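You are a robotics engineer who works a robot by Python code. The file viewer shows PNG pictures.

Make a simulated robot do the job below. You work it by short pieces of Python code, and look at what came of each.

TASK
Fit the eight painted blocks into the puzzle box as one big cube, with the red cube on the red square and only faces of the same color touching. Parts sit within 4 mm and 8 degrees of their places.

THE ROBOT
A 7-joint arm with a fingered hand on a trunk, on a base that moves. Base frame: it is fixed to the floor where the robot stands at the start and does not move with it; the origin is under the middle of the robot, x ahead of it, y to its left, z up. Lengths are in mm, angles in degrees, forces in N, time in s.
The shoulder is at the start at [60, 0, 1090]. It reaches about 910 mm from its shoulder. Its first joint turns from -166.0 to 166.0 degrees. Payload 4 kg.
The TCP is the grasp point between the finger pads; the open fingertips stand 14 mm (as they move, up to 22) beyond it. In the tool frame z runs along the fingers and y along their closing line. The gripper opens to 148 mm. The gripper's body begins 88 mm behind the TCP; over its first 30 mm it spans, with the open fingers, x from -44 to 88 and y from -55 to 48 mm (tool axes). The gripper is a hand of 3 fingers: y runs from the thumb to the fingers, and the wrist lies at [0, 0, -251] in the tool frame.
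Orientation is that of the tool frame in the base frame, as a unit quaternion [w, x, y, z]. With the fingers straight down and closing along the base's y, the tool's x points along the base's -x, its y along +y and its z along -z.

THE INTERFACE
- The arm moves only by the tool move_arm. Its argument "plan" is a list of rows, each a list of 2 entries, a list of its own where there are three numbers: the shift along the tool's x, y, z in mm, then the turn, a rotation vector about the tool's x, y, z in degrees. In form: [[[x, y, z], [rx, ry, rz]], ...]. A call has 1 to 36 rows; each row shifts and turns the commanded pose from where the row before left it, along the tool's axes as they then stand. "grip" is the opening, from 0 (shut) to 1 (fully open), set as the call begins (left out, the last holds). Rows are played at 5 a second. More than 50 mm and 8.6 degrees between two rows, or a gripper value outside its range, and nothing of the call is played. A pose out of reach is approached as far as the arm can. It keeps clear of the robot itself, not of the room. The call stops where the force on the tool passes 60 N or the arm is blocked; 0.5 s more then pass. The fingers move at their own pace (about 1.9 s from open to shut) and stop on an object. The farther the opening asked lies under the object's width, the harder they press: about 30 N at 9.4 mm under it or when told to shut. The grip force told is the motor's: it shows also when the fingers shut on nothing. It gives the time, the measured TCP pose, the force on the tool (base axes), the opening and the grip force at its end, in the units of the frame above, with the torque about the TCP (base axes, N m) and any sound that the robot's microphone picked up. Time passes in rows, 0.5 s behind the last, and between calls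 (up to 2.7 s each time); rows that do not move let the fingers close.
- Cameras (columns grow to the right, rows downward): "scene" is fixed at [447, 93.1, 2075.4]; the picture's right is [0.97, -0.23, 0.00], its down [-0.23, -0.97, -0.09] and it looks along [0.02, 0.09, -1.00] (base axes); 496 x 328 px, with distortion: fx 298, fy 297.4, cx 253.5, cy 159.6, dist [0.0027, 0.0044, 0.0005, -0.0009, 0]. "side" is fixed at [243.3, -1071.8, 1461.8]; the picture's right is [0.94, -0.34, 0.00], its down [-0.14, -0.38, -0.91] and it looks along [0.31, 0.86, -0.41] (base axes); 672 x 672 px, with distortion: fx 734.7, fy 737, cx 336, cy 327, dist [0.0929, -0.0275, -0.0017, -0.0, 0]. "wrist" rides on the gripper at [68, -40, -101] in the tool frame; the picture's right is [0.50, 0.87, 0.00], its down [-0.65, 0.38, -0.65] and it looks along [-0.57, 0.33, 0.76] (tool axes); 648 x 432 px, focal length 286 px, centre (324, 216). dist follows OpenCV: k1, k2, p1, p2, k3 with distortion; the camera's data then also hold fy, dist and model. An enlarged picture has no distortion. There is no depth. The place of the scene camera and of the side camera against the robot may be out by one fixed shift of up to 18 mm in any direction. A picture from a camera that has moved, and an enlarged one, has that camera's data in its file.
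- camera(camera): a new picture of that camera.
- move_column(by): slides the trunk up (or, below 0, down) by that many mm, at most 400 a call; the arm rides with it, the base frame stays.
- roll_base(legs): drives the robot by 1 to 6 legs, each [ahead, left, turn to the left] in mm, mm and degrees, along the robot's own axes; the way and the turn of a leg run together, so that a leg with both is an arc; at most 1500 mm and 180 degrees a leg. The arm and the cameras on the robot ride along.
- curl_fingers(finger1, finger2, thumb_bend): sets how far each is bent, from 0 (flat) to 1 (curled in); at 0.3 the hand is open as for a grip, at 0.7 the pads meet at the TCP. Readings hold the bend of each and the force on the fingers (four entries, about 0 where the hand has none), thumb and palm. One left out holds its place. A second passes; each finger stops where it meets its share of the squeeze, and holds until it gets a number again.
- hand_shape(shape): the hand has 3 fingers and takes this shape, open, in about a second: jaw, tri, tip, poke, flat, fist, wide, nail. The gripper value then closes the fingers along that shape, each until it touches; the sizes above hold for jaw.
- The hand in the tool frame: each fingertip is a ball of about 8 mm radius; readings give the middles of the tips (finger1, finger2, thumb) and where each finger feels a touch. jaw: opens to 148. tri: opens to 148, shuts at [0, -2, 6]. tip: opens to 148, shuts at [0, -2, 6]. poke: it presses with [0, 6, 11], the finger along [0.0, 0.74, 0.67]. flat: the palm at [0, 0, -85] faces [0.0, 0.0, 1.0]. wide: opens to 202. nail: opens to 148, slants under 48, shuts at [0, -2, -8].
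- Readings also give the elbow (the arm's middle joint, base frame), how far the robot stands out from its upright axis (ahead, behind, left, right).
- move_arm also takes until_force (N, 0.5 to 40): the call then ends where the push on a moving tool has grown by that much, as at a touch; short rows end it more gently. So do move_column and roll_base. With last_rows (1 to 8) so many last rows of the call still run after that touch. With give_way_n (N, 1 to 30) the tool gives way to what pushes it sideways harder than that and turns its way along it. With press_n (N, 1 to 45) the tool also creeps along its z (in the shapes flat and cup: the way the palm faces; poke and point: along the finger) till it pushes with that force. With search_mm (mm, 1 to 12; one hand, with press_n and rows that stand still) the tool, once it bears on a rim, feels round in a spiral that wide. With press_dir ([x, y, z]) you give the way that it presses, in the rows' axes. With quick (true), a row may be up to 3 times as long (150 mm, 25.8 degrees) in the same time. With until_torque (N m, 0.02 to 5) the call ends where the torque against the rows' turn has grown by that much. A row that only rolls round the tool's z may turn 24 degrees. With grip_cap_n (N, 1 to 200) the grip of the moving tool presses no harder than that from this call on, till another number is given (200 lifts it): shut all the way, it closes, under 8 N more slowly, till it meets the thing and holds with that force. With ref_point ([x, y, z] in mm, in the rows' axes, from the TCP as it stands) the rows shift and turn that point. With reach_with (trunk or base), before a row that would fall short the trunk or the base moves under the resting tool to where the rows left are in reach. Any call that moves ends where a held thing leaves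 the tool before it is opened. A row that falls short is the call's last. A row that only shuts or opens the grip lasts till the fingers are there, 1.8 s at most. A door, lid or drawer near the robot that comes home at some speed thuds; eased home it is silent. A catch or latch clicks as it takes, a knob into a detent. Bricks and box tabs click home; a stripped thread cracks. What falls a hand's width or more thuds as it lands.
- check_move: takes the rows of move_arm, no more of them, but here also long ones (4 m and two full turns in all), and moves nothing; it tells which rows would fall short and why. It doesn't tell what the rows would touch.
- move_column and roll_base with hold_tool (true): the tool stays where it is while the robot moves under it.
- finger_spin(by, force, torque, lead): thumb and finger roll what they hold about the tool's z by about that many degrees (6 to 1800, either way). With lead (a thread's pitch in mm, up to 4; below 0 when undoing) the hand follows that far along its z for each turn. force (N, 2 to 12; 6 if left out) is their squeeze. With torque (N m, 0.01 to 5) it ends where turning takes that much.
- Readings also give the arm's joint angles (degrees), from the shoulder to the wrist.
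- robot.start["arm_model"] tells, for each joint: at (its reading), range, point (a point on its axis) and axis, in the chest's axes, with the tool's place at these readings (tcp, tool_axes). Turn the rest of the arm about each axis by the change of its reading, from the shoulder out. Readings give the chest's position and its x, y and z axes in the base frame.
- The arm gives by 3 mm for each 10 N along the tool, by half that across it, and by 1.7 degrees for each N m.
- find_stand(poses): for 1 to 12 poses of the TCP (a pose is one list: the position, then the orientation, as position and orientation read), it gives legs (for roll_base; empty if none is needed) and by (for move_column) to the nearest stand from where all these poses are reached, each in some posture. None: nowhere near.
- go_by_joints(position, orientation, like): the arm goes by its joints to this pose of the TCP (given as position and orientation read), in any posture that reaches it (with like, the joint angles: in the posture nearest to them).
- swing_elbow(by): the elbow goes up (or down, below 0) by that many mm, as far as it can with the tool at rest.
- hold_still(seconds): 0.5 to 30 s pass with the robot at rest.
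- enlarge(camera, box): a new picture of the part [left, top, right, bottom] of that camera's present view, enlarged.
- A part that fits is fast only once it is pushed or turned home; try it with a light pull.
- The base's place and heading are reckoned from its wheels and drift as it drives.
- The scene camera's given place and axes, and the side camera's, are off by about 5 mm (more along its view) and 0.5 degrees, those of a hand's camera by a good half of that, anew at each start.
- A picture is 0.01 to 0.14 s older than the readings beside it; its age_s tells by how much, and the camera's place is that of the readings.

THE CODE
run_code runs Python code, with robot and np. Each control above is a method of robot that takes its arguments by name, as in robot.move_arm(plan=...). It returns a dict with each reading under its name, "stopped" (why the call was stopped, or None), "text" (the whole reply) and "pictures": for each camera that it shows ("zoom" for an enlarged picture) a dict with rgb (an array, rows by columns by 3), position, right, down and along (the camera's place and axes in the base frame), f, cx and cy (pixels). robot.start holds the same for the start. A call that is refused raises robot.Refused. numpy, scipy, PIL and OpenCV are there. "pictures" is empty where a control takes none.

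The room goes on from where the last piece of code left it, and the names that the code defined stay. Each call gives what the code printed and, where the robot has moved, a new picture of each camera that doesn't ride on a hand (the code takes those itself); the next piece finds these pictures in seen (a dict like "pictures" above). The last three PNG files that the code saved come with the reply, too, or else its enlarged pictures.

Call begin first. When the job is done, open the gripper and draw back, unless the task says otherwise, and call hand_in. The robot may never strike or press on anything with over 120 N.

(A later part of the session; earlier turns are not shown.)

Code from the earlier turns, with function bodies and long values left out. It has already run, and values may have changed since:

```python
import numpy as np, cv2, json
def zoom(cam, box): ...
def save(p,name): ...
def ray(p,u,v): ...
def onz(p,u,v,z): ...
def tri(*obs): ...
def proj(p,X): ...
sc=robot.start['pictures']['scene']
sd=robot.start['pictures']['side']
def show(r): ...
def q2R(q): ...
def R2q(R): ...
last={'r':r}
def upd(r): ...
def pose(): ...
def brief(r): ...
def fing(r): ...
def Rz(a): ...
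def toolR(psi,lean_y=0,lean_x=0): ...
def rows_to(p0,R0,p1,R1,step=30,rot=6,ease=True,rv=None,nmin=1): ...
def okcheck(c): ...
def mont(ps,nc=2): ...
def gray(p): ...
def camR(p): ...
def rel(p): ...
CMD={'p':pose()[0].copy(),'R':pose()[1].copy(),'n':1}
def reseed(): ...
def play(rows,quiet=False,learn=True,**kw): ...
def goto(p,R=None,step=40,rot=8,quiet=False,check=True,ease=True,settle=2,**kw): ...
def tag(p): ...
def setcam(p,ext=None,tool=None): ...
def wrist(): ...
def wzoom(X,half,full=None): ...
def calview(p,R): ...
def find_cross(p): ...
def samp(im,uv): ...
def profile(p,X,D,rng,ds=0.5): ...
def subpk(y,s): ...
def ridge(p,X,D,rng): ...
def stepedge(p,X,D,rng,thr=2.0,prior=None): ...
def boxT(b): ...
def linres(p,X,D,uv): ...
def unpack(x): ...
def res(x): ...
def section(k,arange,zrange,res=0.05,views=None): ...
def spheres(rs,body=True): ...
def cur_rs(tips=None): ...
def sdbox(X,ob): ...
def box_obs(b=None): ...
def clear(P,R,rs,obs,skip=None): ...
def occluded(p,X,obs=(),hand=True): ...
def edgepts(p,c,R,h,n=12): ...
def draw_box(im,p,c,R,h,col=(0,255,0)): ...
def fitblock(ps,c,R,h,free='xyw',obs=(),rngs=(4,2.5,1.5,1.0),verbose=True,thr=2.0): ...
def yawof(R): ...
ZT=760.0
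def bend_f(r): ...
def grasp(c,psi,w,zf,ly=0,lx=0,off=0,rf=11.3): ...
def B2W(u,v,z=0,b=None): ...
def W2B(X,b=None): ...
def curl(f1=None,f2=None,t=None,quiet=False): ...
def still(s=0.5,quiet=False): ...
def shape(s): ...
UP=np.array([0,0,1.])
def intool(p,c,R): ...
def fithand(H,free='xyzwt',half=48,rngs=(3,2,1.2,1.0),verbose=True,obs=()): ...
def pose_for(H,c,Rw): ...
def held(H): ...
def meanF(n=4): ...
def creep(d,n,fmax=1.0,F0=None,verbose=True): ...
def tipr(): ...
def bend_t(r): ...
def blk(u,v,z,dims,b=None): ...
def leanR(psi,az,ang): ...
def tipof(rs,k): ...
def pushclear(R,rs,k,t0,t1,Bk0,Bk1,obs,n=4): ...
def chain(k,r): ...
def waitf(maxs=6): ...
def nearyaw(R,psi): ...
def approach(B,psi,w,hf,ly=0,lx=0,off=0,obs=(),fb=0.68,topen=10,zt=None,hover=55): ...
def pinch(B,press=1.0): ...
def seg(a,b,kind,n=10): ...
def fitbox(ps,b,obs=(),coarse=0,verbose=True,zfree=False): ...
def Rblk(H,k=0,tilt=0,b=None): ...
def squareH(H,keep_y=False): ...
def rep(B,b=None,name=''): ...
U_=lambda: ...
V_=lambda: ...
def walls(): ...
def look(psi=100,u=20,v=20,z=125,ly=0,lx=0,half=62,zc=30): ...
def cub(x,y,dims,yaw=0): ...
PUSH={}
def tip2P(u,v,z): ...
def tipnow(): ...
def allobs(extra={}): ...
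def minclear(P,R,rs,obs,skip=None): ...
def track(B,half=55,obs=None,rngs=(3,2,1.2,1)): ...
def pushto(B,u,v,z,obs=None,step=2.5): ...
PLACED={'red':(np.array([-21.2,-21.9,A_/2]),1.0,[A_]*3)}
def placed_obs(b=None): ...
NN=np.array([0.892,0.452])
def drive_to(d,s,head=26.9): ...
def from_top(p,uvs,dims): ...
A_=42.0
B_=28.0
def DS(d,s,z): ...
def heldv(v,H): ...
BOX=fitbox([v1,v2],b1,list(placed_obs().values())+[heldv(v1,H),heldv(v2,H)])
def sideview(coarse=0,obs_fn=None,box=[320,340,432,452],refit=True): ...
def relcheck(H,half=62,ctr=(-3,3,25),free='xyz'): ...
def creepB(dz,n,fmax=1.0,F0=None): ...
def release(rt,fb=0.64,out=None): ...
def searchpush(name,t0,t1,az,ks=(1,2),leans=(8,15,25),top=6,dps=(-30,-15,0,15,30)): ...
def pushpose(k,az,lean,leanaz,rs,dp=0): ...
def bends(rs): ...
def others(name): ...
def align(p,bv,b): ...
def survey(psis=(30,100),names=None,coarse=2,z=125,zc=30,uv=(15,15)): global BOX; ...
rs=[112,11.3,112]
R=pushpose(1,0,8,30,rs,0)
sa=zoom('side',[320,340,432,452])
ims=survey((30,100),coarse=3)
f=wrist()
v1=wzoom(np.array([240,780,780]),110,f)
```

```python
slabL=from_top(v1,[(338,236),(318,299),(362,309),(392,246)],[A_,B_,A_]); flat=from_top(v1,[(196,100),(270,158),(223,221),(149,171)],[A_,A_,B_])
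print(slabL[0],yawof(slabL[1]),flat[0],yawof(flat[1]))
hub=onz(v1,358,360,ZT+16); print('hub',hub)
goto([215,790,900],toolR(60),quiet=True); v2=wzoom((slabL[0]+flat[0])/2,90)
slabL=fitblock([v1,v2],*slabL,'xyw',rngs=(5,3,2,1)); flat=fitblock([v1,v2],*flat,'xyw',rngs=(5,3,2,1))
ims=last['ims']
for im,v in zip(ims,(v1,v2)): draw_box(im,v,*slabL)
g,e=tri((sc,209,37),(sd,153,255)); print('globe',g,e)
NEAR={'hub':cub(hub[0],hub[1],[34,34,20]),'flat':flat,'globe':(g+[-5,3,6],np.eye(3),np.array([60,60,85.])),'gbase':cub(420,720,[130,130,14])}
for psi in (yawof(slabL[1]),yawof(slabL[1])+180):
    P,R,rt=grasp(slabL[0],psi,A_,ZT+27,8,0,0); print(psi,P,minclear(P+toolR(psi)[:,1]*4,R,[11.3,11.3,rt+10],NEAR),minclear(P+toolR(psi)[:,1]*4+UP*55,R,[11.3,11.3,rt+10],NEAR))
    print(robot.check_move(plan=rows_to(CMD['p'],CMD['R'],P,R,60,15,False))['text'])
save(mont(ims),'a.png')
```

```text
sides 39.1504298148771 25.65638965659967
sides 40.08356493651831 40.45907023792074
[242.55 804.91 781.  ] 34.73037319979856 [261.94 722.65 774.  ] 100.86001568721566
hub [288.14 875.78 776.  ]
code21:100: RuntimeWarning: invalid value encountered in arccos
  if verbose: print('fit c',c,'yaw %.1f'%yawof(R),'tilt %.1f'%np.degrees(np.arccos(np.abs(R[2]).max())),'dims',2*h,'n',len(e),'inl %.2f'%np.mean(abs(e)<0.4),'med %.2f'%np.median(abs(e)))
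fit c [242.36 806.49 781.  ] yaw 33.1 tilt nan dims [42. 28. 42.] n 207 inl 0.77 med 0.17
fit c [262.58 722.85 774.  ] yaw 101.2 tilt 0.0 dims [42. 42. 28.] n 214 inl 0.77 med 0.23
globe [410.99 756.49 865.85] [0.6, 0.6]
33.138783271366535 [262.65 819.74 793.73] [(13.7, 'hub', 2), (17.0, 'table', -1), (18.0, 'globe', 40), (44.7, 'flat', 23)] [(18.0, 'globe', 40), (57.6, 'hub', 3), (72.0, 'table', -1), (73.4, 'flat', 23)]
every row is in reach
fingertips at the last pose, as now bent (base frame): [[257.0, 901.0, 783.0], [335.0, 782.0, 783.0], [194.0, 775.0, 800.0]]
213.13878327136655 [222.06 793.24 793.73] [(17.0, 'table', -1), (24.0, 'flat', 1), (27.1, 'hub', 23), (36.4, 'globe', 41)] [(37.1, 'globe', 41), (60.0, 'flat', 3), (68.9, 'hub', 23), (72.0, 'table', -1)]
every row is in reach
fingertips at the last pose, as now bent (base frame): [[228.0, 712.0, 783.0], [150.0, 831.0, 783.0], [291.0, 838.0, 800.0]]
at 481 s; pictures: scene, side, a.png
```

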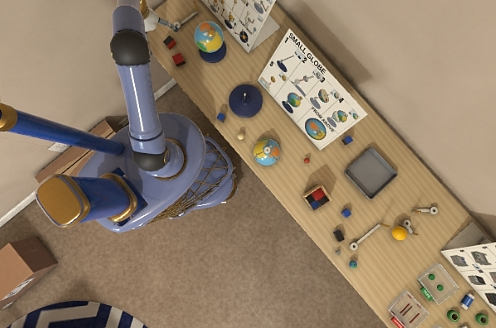

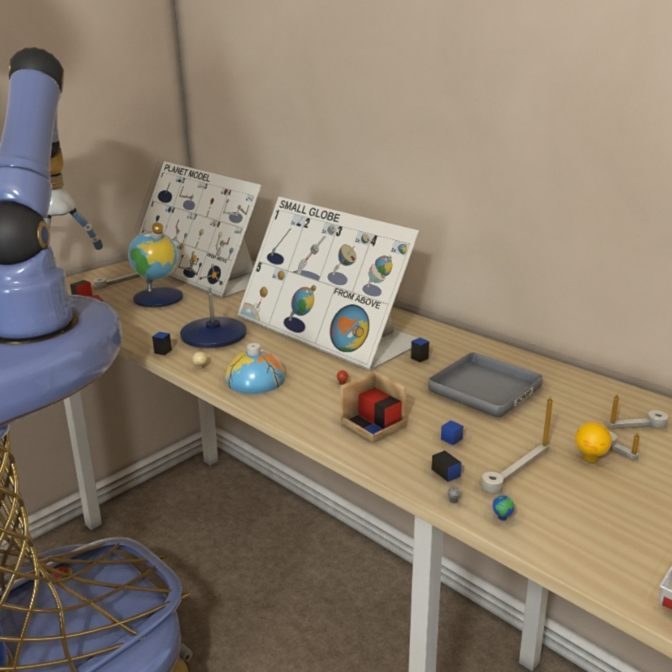

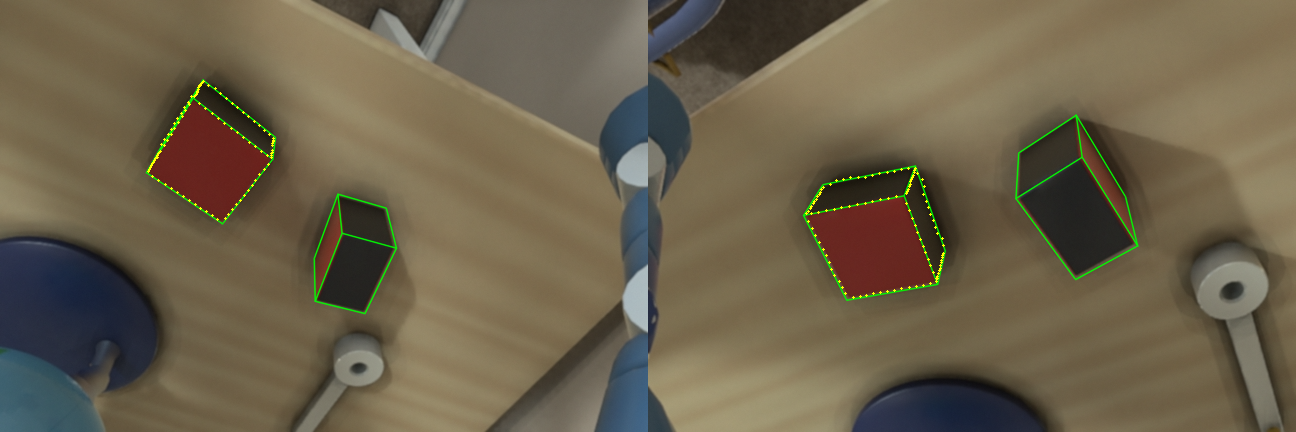

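```python
slabL=approach(slabL,33,A_,27,ly=8,fb=0.685); ims=last['ims']
print('offset of block in tool',CMD['R'].T@(slabL[0]-CMD['p']))
H=pinch(slabL,0.8); ims+=last['ims']
if min(last['r']['finger forces'][:2])>1:
    goto(CMD['p']+UP*15,step=5,quiet=True); goto(CMD['p']+UP*70-np.r_[NN,0]*30,step=20); fing(last['r'])
    H=fithand(H,rngs=(4,3,2,1.2,1)); ims+=last['ims']
save(mont(ims),'a.png')
```

```text
fit c [242.64 806.75 781.  ] yaw 32.2 tilt 0.0 dims [42. 28. 42.] n 79 inl 0.87 med 0.12
t 490.4 pos [267.8, 822.2, 795.3] psi 31.9 tilt 8.1 F [0.38, -0.08, -0.3] stop None j [-40.9, 61.8, 16.8, 69.4, -11.2, 56.4, 49.8]
   dev [0.92 0.19 1.63] [-0.09  0.07 -0.26]
   fingers gap 57.5 gf 0.1 bend [0.68, 0.68, 0.41] ff [0.0, 0.0, 0.0, 0.0, 0.0, 0.1] tips [[10.0, 6.4, 6.4], [-11.1, 6.1, 5.7], [0.6, -66.3, 6.0]] {}
fit c [241.86 806.56 781.  ] yaw 33.0 tilt 0.0 dims [42. 28. 42.] n 80 inl 0.86 med 0.07
offset of block in tool [  0.15 -27.04  16.75]
t 495.2 pos [262.4, 818.9, 795.6] psi 33.0 tilt 8.0 F [0.29, -0.13, 1.89] stop None j [-41.1, 61.3, 16.9, 70.4, -11.4, 56.0, 49.5]
   fingers gap 40.0 gf 7.3 bend [0.67, 0.68, 0.49] ff [3.6, 3.7, 0.1, 0.0, 6.6, 0.0] tips [[9.9, 7.0, 6.8], [-9.5, 7.1, 5.8], [0.3, -46.9, 6.1]] {'touch': [[9.7, 0.2, 6.6], [-10.1, 1.6, 6.6], [0.0, -42.5, 5.4]]}
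fit c [244.6  808.05 779.57] yaw 33.5 tilt 1.6 dims [42. 28. 42.] n 67 inl 0.88 med 0.08
   in tool [  0.29 -19.12  17.99] d [0.24 2.27 2.07] drot [ 1.03  1.22 -0.61]
t 498.4 pos [235.5, 808.0, 879.9] psi 33.0 tilt 8.0 F [0.07, 0.16, -0.68] stop None j [-42.0, 49.8, 18.3, 77.0, -9.3, 60.6, 52.0]
   dev [-0.08  1.9   1.07] [ 0.01 -0.04 -0.01]
   fingers gap 40.0 gf 6.8 bend [0.67, 0.68, 0.49] ff [3.2, 3.5, 0.0, 0.1, 6.7, 0.0] tips [[9.9, 7.0, 6.8], [-9.5, 7.1, 5.8], [0.3, -46.9, 6.1]] {'touch': [[9.9, 1.0, 7.0], [-9.8, 0.3, 6.3], [-0.3, -41.4, 5.9]]}
fit c [217.32 794.61 863.66] yaw 33.9 tilt 1.6 dims [42. 28. 42.] n 64 inl 0.84 med 0.06
   in tool [ -0.   -19.42  18.54] d [-0.29 -0.31  0.54] drot [ 0.43 -0.68 -0.35]
at 498 s; pictures: scene, side, a.png
```

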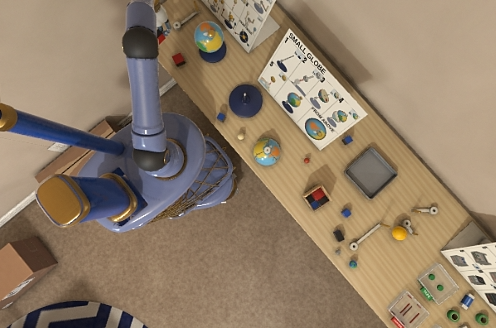

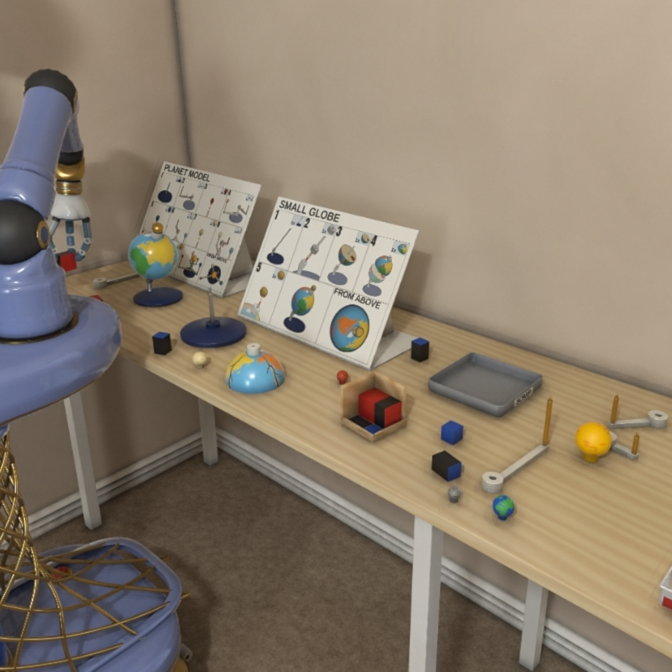

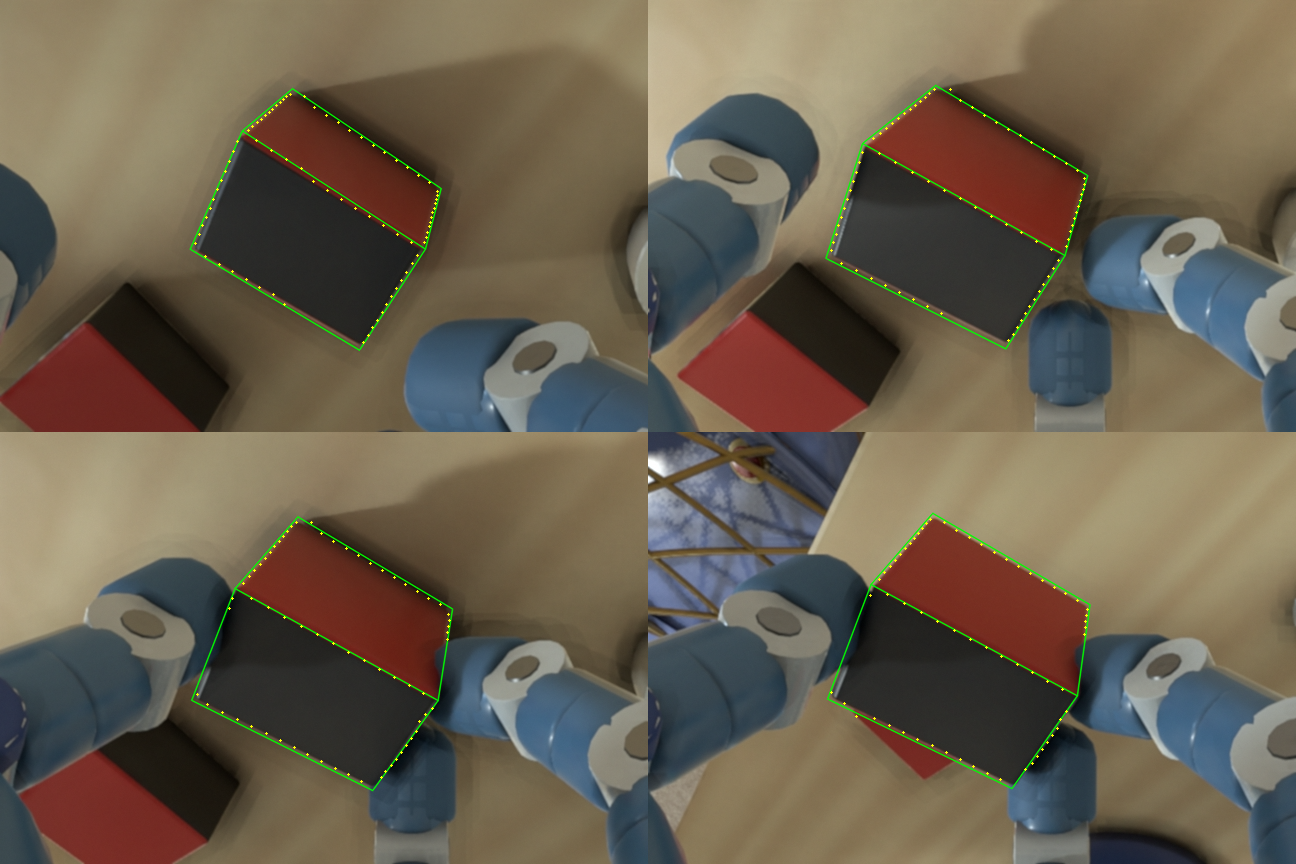

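```python
goto(DS(500,520,1000),step=30,quiet=True)
goto(DS(600,200,1050),toolR(-20,8),step=30,quiet=True)
drive_to(100,-300); fing(last['r'])
H=fithand(H)
def relocate(H,coarse=16):
    global BOX
    Rw=Rblk(H,90,0); P,R=pose_for(H,B2W(14,7,21),Rw)
    goto(P+UP*125+U_()*30+V_()*5,Rz(40)@R,quiet=True); v1=wzoom(B2W(-7,-7,30),75)
    b1=fitbox([v1],BOX,[heldv(v1,H)]+list(placed_obs().values()),coarse=coarse); BOX=b1; ims=last['ims']
    P,R=pose_for(H,B2W(14,7,21),Rblk(H,90,0))
    goto(P+UP*120+U_()*35,R,quiet=True); v2=wzoom(B2W(-7,-7,30),70)
    b2=fitbox([v2],BOX,[heldv(v2,H)]+list(placed_obs().values()),coarse=2); ims+=last['ims']
    BOX=(b1+b2)/2
    for im,v,b in zip(ims,(v1,v2),(b1,b2)):
        for o in placed_obs(b).values(): draw_box(im,v,*o,col=(0,255,255))
    return ims
ims=relocate(H)
s=sideview(coarse=3); save(mont(ims+[last['sim']]),'a.png')
for n in PLACED: rep(fitblock([s],*placed_obs()[n],'xyw',obs=walls()+others(n),verbose=False,rngs=(2,1.5,1)),name=n+'(side)')
```

```text
drove None [216.2, -211.8, 25.4] d,s 97.11679999999997 -286.648
   fingers gap 40.0 gf 6.4 bend [0.67, 0.68, 0.49] ff [3.1, 3.4, 0.0, 0.0, 6.5, 0.1] tips [[9.9, 7.0, 6.8], [-9.5, 7.1, 5.8], [0.3, -46.9, 6.1]] {'touch': [[10.6, 1.1, 7.3], [-9.4, 0.7, 7.3], [-0.3, -41.0, 6.2]]}
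fit c [ 545.22   -6.16 1033.65] yaw -19.5 tilt 2.0 dims [42. 28. 42.] n 65 inl 0.82 med 0.08
   in tool [  0.38 -19.46  17.81] d [ 0.38 -0.04 -0.73] drot [ 0.79 -0.23  0.25]
box [690.93 -25.89 768.25 199.38] n 96 inl 0.93 med 0.16
box [691.3  -25.68 768.25 199.38] n 70 inl 0.91 med 0.22
box [692.65 -22.58 762.   200.81] n 142 inl 0.69 med 0.18
red(side) in box: c [-20.85 -21.37  21.  ] turn [0.   0.   2.01] u [-42.57   0.87] v [-43.09   0.36] z [ 0. 42.]
slabV(side) in box: c [-22.95  11.9   21.  ] turn [ 0.    0.   -0.19] u [-44.   -1.9] v [-2.17 25.97] z [ 0. 42.]
at 515 s; pictures: scene, side, a.png
```

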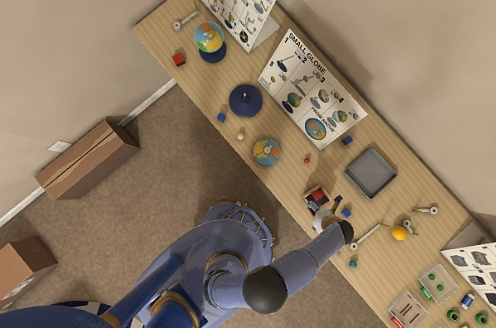

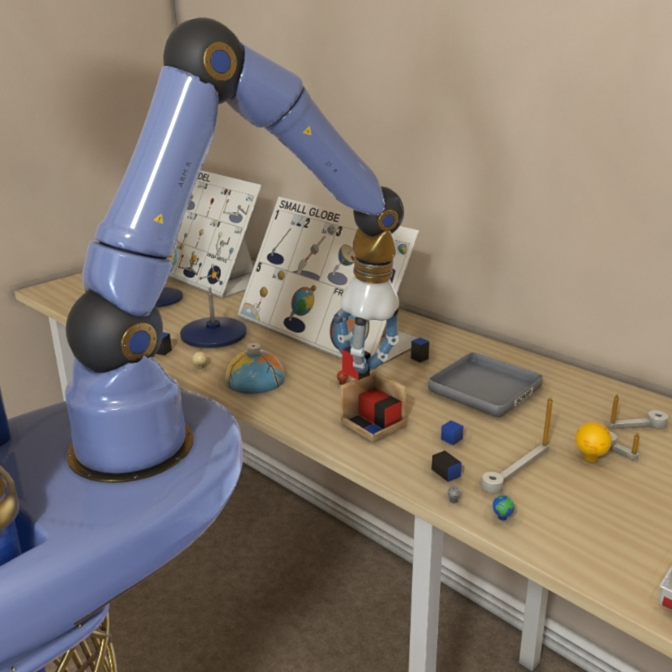

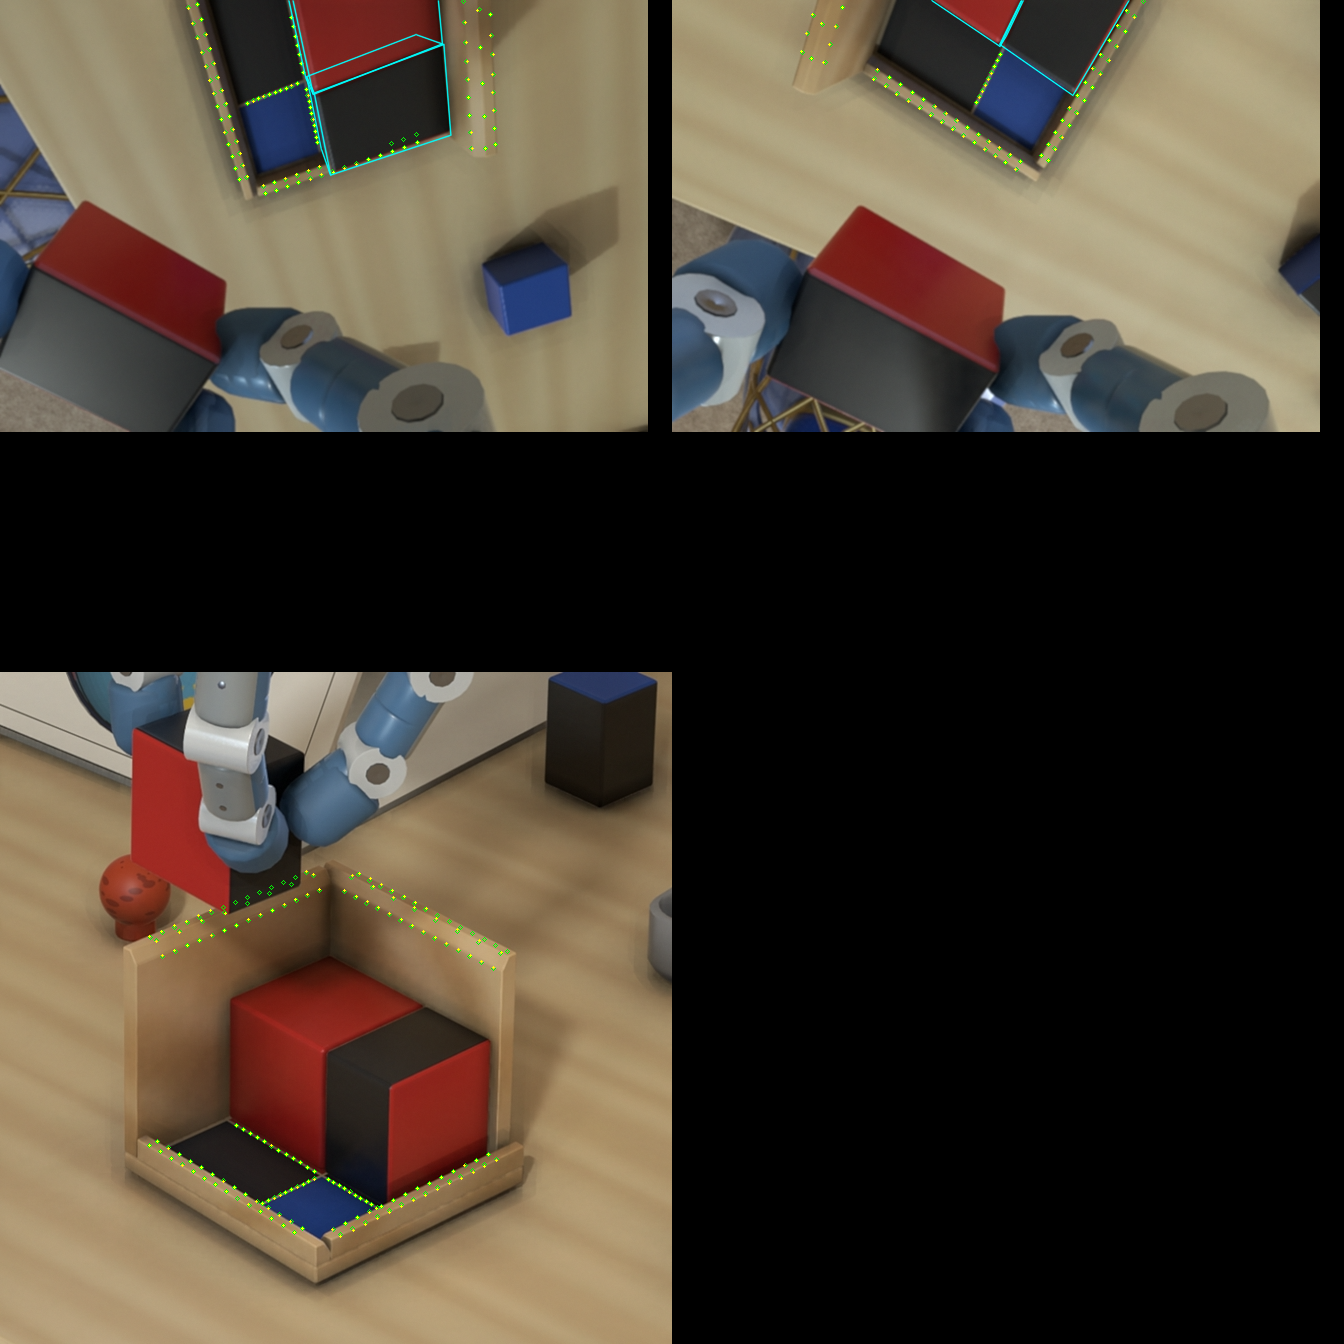

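```python
H=fithand(H)
Rw=Rblk(H,90,1); tgt=B2W(14.5,7.0,21.3); P,R=pose_for(H,tgt,Rw)
ob={**box_obs(),**placed_obs()}
for z in (0,13,30): print(minclear(P+UP*z,R,cur_rs(),ob),minclear(P+UP*z,R,[18,18,50],ob))
goto(P+UP*85+U_()*6+V_()*4,R,quiet=True)
goto(P+UP*48+U_()*4+V_()*2,R,step=12,quiet=True)
goto(P+UP*13+U_()*3+V_()*1,R,step=8); fing(last['r'])
ims=relcheck(H)
save(mont(ims),'a.png')
```

```text
fit c [647.45 -48.91 910.93] yaw -70.5 tilt 0.5 dims [42. 28. 42.] n 69 inl 0.94 med 0.05
   in tool [  0.89 -19.5   16.64] d [ 0.51 -0.04 -1.18] drot [ 0.11 -0.34 -0.14]
[(-0.6, 'slabV', 3), (5.2, 'red', 23), (5.9, 'wallL', 21), (11.9, 'rimV', 3)] [(0.1, 'slabV', 3), (3.8, 'wallL', 21), (5.2, 'red', 23), (11.6, 'rimU', 13)]
[(-0.6, 'slabV', 3), (6.1, 'wallL', 21), (6.5, 'red', 23), (24.6, 'wallR', 1)] [(0.1, 'slabV', 3), (3.8, 'wallL', 21), (6.5, 'red', 23), (23.1, 'wallR', 1)]
[(9.3, 'slabV', 3), (11.0, 'wallL', 22), (17.7, 'red', 23), (27.9, 'wallR', 1)] [(8.7, 'wallL', 22), (9.4, 'slabV', 3), (17.9, 'red', 23), (25.2, 'wallR', 1)]
t 519.7 pos [682.8, -60.4, 816.2] psi -71.5 tilt 6.8 F [0.22, 0.54, -0.95] stop None j [4.2, 39.5, -9.5, 111.2, 23.9, 32.9, 64.5]
   dev [-0.41 -0.8  -0.63] [0.1  0.24 0.02]
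   fingers gap 40.0 gf 6.2 bend [0.67, 0.68, 0.49] ff [3.1, 3.3, 0.1, 0.0, 6.3, 0.0] tips [[9.9, 7.0, 6.8], [-9.5, 7.1, 5.8], [0.3, -46.9, 6.1]] {'touch': [[10.1, 0.7, 6.9], [-10.3, 1.4, 7.5], [0.0, -41.5, 5.8]]}
box [691.9  -25.59 768.25 199.37] n 39 inl 0.79 med 0.28
cmd  in box: c [17.57  8.06 34.24] turn [-1.02 -0.02  0.  ] u [ 3.56 31.58] v [-13.31  29.43] z [12.87 55.62]
wrist H in box: c [18.8   8.11 34.15] turn [-1.12 -0.15  0.06] u [ 4.72 32.87] v [-13.31  29.53] z [12.71 55.59]
wrist fit in box: c [16.64  8.24 35.34] turn [-1.12 -0.15  0.06] u [ 2.57 30.72] v [-13.18  29.66] z [13.89 56.78]
side in box: c [21.05  9.09 34.24] turn [-1.02 -0.02  0.24] u [ 6.95 35.14] v [-12.34  30.51] z [12.87 55.62]
at 520 s; pictures: scene, side, a.png
```

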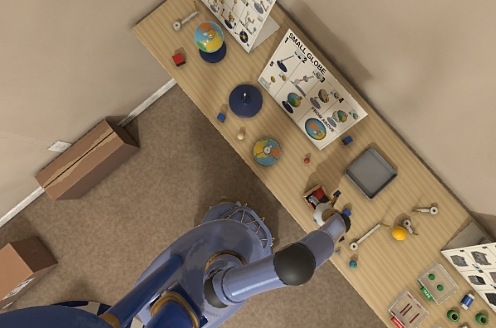

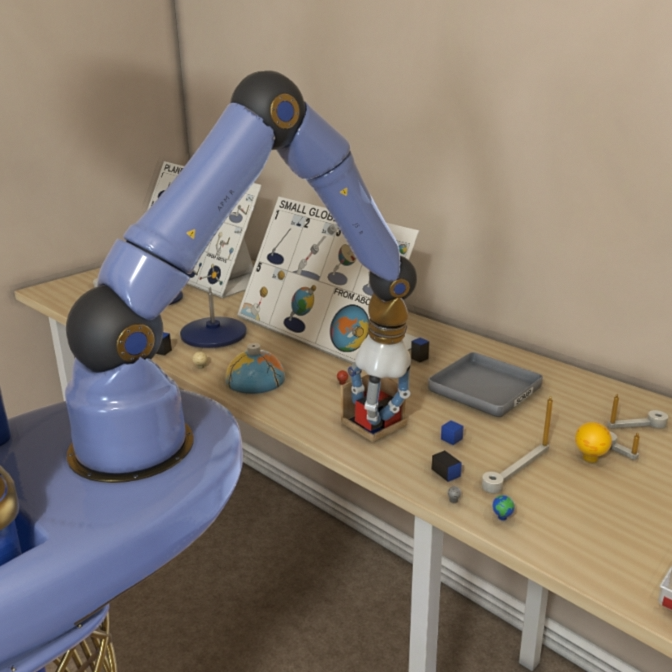

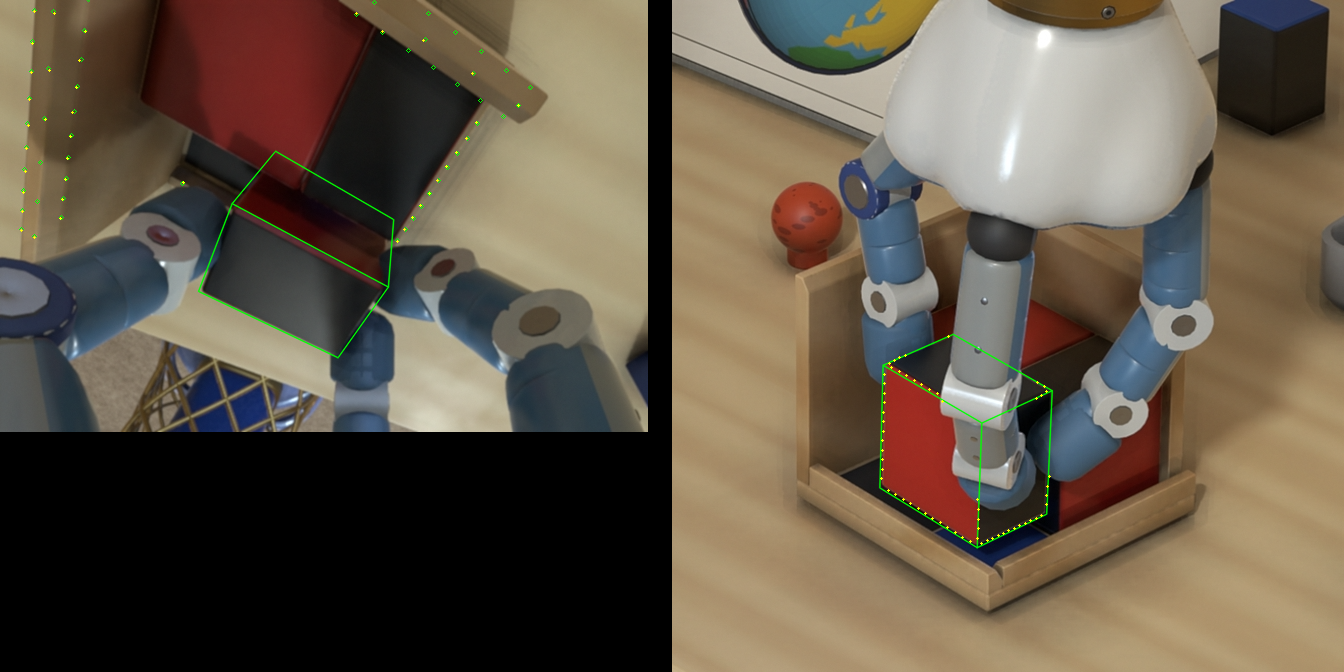

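```python
F0=meanF(10)
goto(CMD['p']-U_()*4.6-V_()*0.8,step=1.5,quiet=True,learn=False); print((meanF(8)-F0)@Rz(BOX[3]))
hit=creepB(2,2,1.0,F0)
ims=relcheck(H)
save(mont(ims),'a.png')
```

```text
[0.06 0.29 0.  ]
   bottom 10.9 dF(u,v,z) [-0.24 -0.03  0.07] [3.0, 3.3] 6.2
   bottom 8.9 dF(u,v,z) [-0.06  0.19  0.1 ] [3.1, 3.4] 6.3
box [691.97 -25.81 768.25 199.49] n 45 inl 0.80 med 0.18
cmd  in box: c [12.97  7.26 30.24] turn [-1.02 -0.02  0.  ] u [-1.04 26.98] v [-14.11  28.63] z [ 8.87 51.62]
wrist H in box: c [14.03  7.14 30.51] turn [-1.09 -0.12 -0.09] u [-0.05 28.1 ] v [-14.28  28.56] z [ 9.08 51.93]
wrist fit in box: c [10.33  6.52 34.26] turn [-1.09 -0.12 -0.09] u [-3.74 24.41] v [-14.9   27.94] z [12.83 55.69]
side in box: c [14.68  7.4  30.24] turn [-1.02 -0.02  0.38] u [ 0.53 28.82] v [-14.06  28.86] z [ 8.87 51.62]
at 528 s; pictures: scene, side, a.png
```

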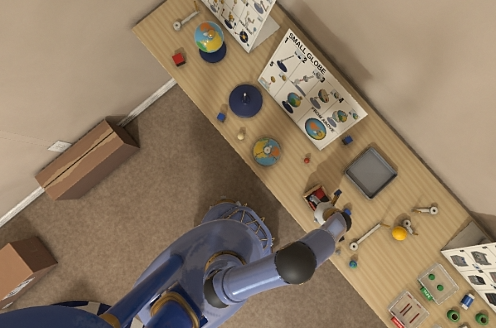

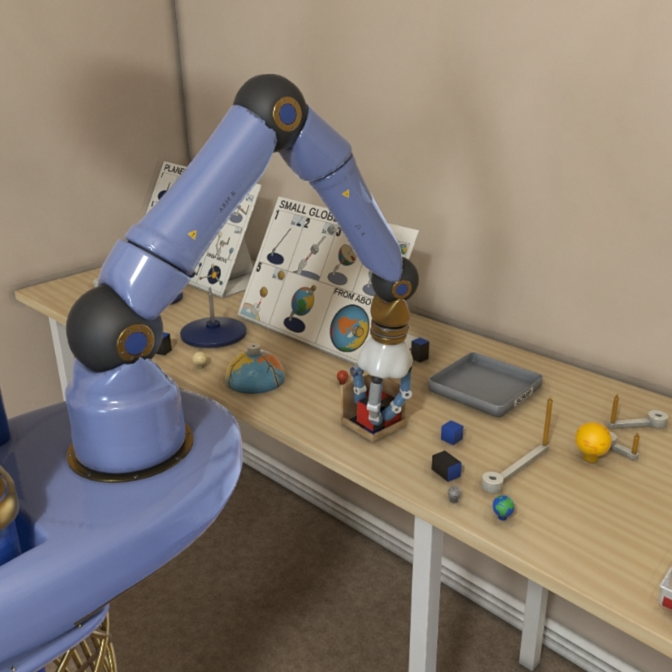

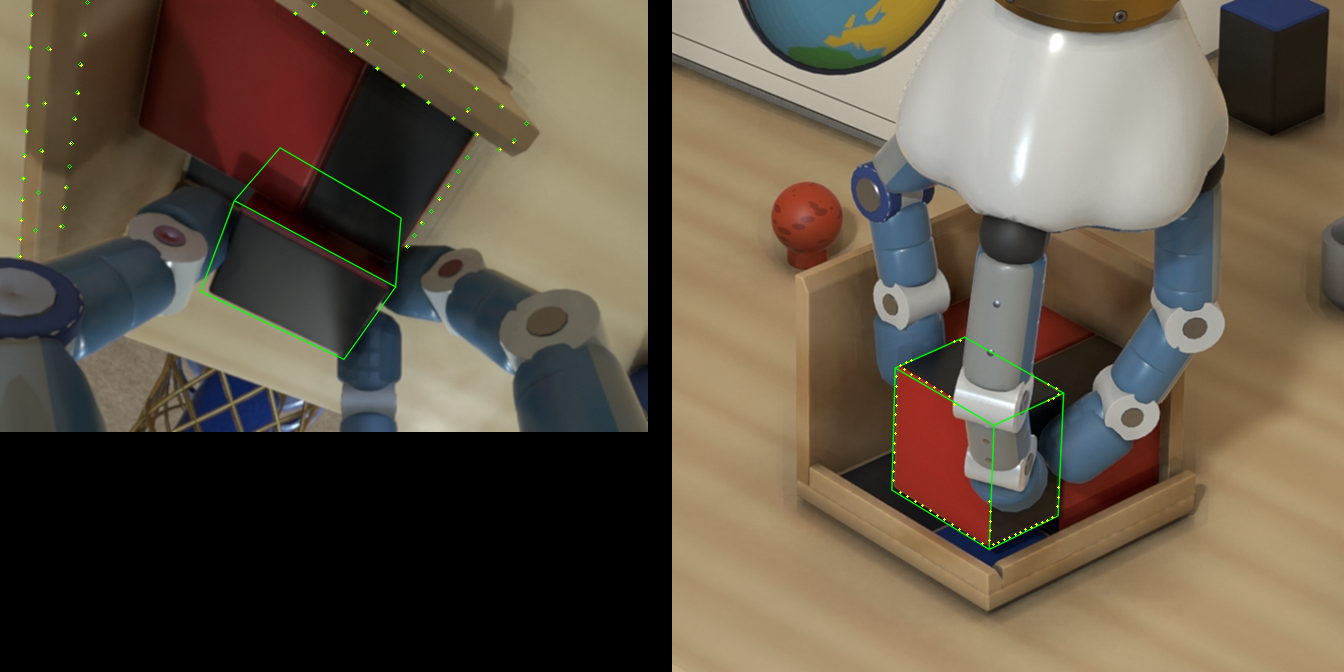

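```python
hit=creepB(2,3,1.0,F0)
if not hit: hit=creepB(1,6,1.0,F0)
s_a=zoom('side',[320,340,432,452])
bot=W2B(held(H)[0])[2]-21.3
if hit and bot<2:
    release(50)
    p0=CMD['p'].copy()
    goto(p0+UP*14+U_()*0.8-V_()*0.5,step=4,quiet=True); print(last['r']['mean force'],last['r']['finger forces'])
    goto(p0+UP*30+U_()*2+V_()*2,step=6,quiet=True)
    goto(p0+UP*95+U_()*8+V_()*8,step=20,quiet=True)
    shape('jaw')
    PLACED['slabU']=(np.array([14.3,6.5,21]),0,[28,42,42])
    ims=survey((10,70),coarse=3)
else: ims=[]
save(mont([s_a]+ims),'a.png')
```

```text
bottom 6.9 dF(u,v,z) [-0.18 -0.04 -0.11] [3.0, 3.4] 6.3
   bottom 4.9 dF(u,v,z) [-0.19  0.12  0.01] [2.9, 3.2] 6.3
   bottom 2.9 dF(u,v,z) [-0.03  0.16  0.08] [3.0, 3.2] 6.3
   bottom 1.9 dF(u,v,z) [0.02 0.09 0.33] [3.1, 3.3] 6.3
   bottom 0.9 dF(u,v,z) [-0.24  0.3  -0.19] [2.9, 3.2] 6.2
   bottom -0.1 dF(u,v,z) [-0.05  0.02  0.8 ] [3.1, 3.3] 6.5
   bottom -1.1 dF(u,v,z) [0.   0.13 2.48] [3.4, 3.4] 6.9
t 541.3 pos [687.9, -57.8, 802.6] psi -71.5 tilt 6.8 F [0.16, 0.11, -0.04] stop None j [4.5, 41.8, -9.0, 109.8, 24.5, 32.0, 64.1]
   fingers gap 47.6 gf 0.0 bend [0.64, 0.64, 0.47] ff [0.0, 0.1, 0.0, 0.0, 0.0, 0.0] tips [[16.0, 8.2, 5.5], [-17.3, 9.5, 4.8], [-0.1, -50.8, 5.4]] {}
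[0.21, 0.2, 0.13] [0.1, 0.0, 0.0, 0.1, 0.0, 0.0]
box [691.55 -26.04 768.25 199.61] n 102 inl 0.88 med 0.25
box [692.01 -26.52 768.25 199.74] n 118 inl 0.82 med 0.18
red in box: c [-21.62 -22.22  21.  ] turn [0.   0.   0.11] u [-42.67  -0.58] v [-43.27  -1.18] z [ 0. 42.]
slabV in box: c [-22.16  12.62  21.  ] turn [0.   0.   0.93] u [-43.38  -0.94] v [-1.71 26.96] z [ 0. 42.]
slabU in box: c [13.59  5.79 21.  ] turn [ 0.    0.   -1.07] u [-0.79 27.98] v [-15.47  27.05] z [-0. 42.]
at 554 s; pictures: scene, side, a.png
```

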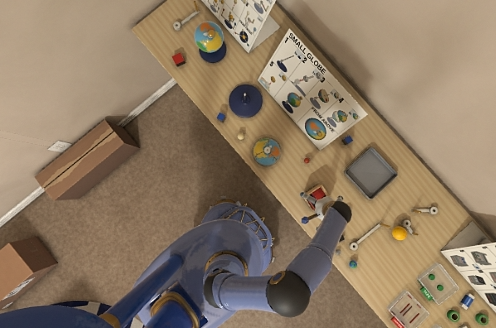

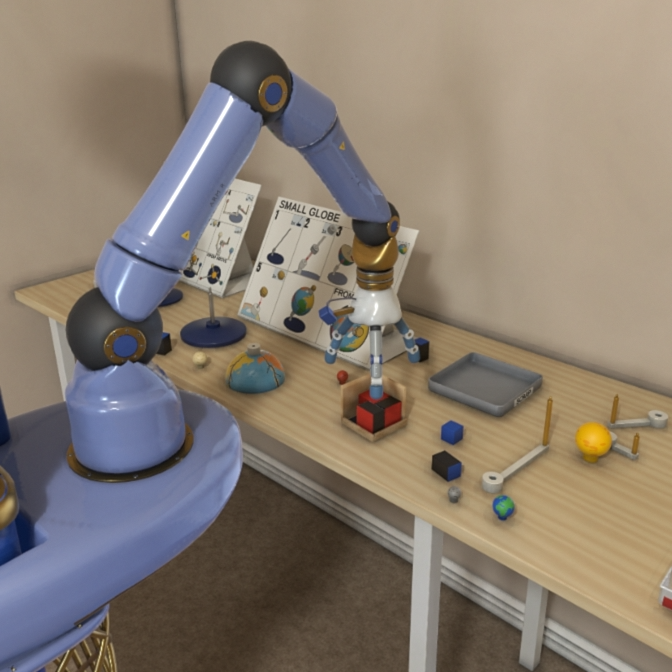

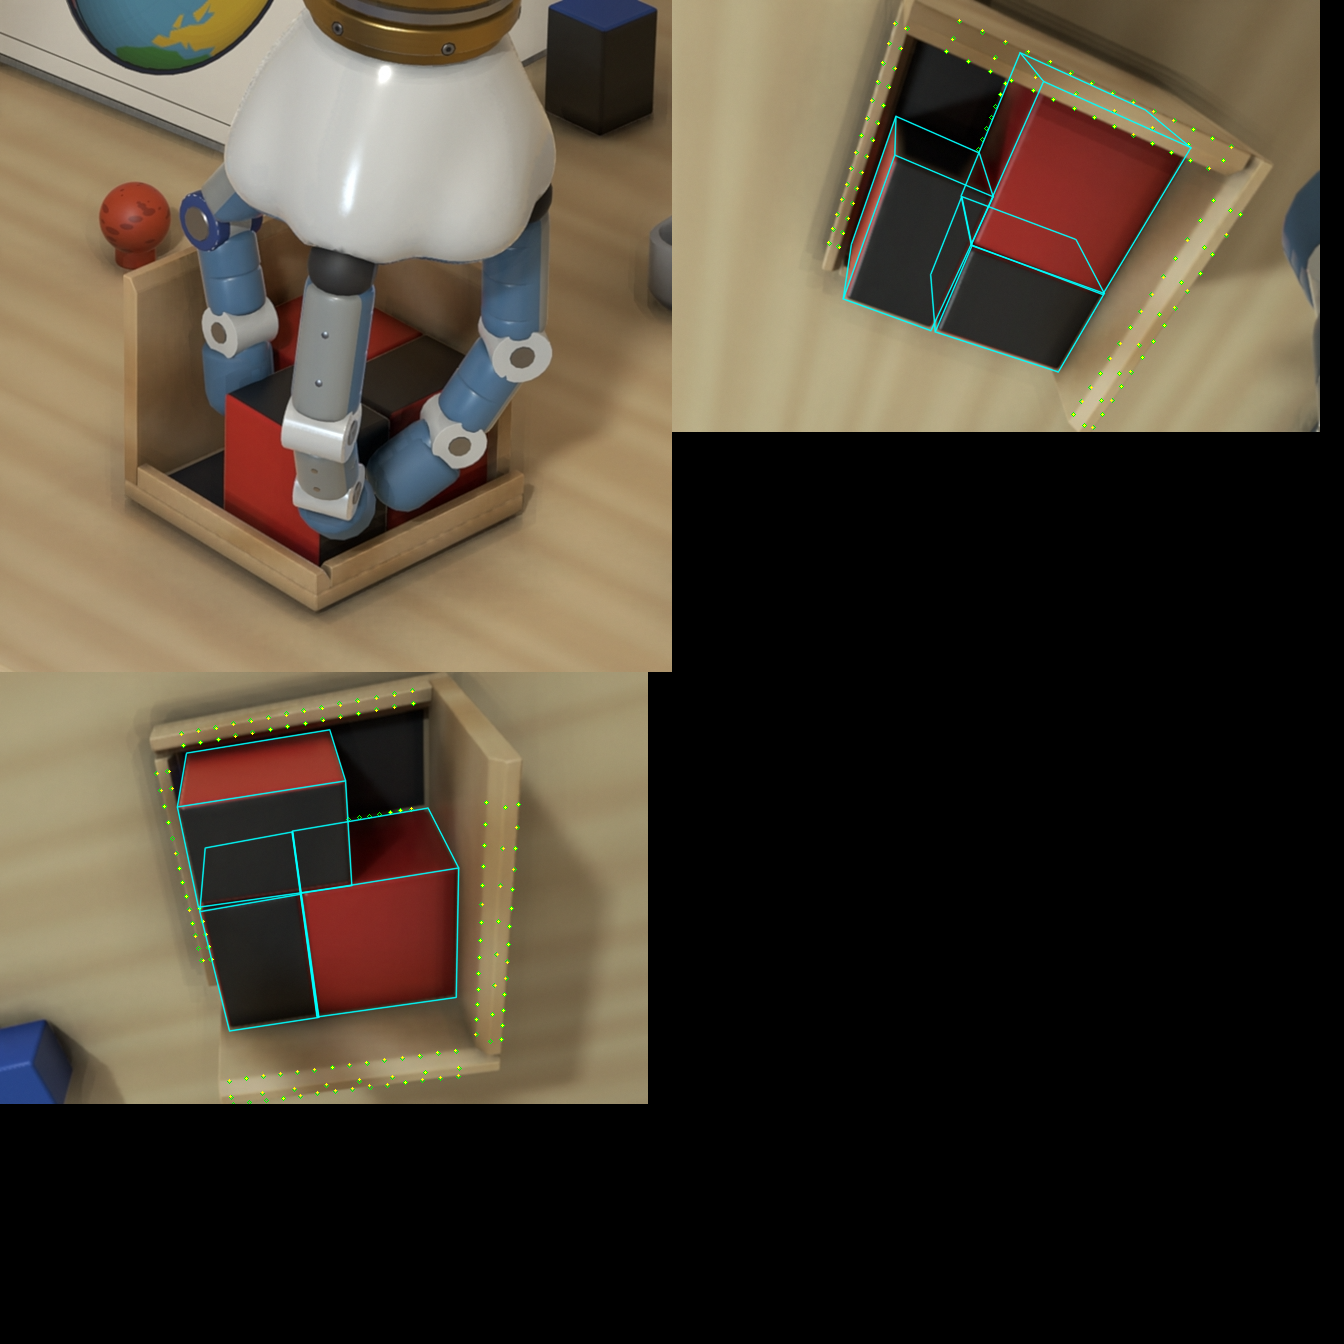

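```python
def pushrun(name,az,t0,t1,rs,lean,la,dp,steps,minc=4):
    """t0: tip start (clear of the block), t1: tip end, box frame"""
    R=pushpose(1,az,lean,la,rs,dp); t0=np.array(t0,float); t1=np.array(t1,float); ob={**allobs(),**{n:o for n,o in placed_obs().items() if n!=name}}
    cl=[minclear(tip2P(*t),R,rs,ob,skip={n:[13] for n in PLACED})[0] for t in [t0+[0,0,60],t0+[0,0,30],t0,(t0+t1)/2,t1]]; print(cl)
    if min(c[0] for c in cl)<minc: raise RuntimeError('too tight')
    up=np.array([t0[0],t0[1],135]); goto(tip2P(*up),toolR(0) if abs(yawof(CMD['R'][:,[1,0,2]]))>60 and az<45 else CMD['R'],quiet=True); goto(tip2P(*up),R,quiet=True)
    curl(*bends(rs),True); waitf()
    goto(tip2P(*(t0+[0,0,38])),R,step=20,quiet=True); goto(tip2P(*t0),R,step=10)
    B=track(placed_obs()[name],obs=others(name))
    k=0 if az<45 else 1; d=(W2B(B[0])[k]+(np.abs(Rz(BOX[3]).T@B[1])@B[2])[k]+7.2); t=t0.copy(); t[k]=min(d,t0[k]); goto(tip2P(*t),R,step=2.5,quiet=True)
    for x in steps:
        s=(x-t0[k])/(t1[k]-t0[k]); t=t0+(t1-t0)*s; B=pushto(B,*t,obs=others(name))
    return B
def pushout(az):
    t=tipnow(); d=np.array([1,0,0.]) if az<45 else np.array([0,1,0.]); R=PUSH['R']
    goto(tip2P(*(t+d*7+[0,0,2])),R,step=3,quiet=True); goto(tip2P(*(t+d*14+[0,0,42])),R,step=12,quiet=True); t=t+d*18; t[2]=135; goto(tip2P(*t),R,step=25,quiet=True); shape('jaw')
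B=pushrun('slabU',90,(14,41,23),(13.6,5.6,23),[112,11.3,82],10,70,0,[28,20,13,9,6.5])
save(mont(last['ims']+[zoom('side',[320,340,432,452])]),'a.png')
```

```text
[(44.8, 'slabV', 12), (22.5, 'slabV', 12), (5.0, 'wallR', 1), (5.1, 'wallR', 1), (5.2, 'slabV', 12)]
t 569.2 pos [688.7, -60.4, 799.6] psi -10.1 tilt 9.8 F [-0.18, 0.16, 0.12] stop None j [17.8, 41.0, 4.8, 112.8, 15.4, 25.0, 7.5]
   dev [ 0.11 -0.24  0.6 ] [-0.16 -0.1   0.06]
 in box: c [14.2   4.31 21.  ] turn [ 0.    0.   -1.41] u [-0.32 28.71] v [-17.03  25.64] z [ 0. 42.]
tip [13.85 28.   23.  ] F(u,v,z) [-0.15  0.    0.49] [0.0, 0.1, 0.1, 0.0, 0.1, 0.1] [15.6, 24.4, 9.0]
 in box: c [13.64 -0.64 21.  ] turn [ 0.    0.   -1.79] u [-1.01 28.29] v [-22.07  20.78] z [ 0. 42.]
tip [13.76 20.   23.  ] F(u,v,z) [-0.13  0.37 -0.14] [0.1, 0.1, 0.0, 0.0, 0.0, 0.0] [15.8, 24.2, 9.8]
 in box: c [13.97 -8.15 21.  ] turn [ 0.    0.   -1.95] u [-0.74 28.68] v [-29.61  13.32] z [ 0. 42.]
tip [13.68 13.   23.  ] F(u,v,z) [0.16 0.09 0.06] [0.0, 0.0, 0.1, 0.0, 0.1, 0.1] [15.9, 24.0, 10.6]
 in box: c [ 13.88 -15.33  21.  ] turn [ 0.    0.   -1.47] u [-0.66 28.41] v [-36.69   6.02] z [ 0. 42.]
tip [13.64  9.   23.  ] F(u,v,z) [-0.06  0.    0.05] [0.1, 0.0, 0.1, 0.0, 0.0, 0.0] [16.0, 23.9, 11.2]
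 in box: c [ 14.28 -18.9   21.  ] turn [ 0.    0.   -1.11] u [-0.12 28.69] v [-40.17   2.36] z [ 0. 42.]
tip [13.61  6.5  23.  ] F(u,v,z) [-0.1   0.13  0.09] [0.0, 0.1, 0.1, 0.0, 0.0, 0.0] [16.1, 23.8, 11.5]
 in box: c [ 13.79 -21.75  21.  ] turn [ 0.    0.   -0.89] u [-0.53 28.12] v [-42.97  -0.54] z [ 0. 42.]
at 580 s; pictures: scene, side, a.png
```

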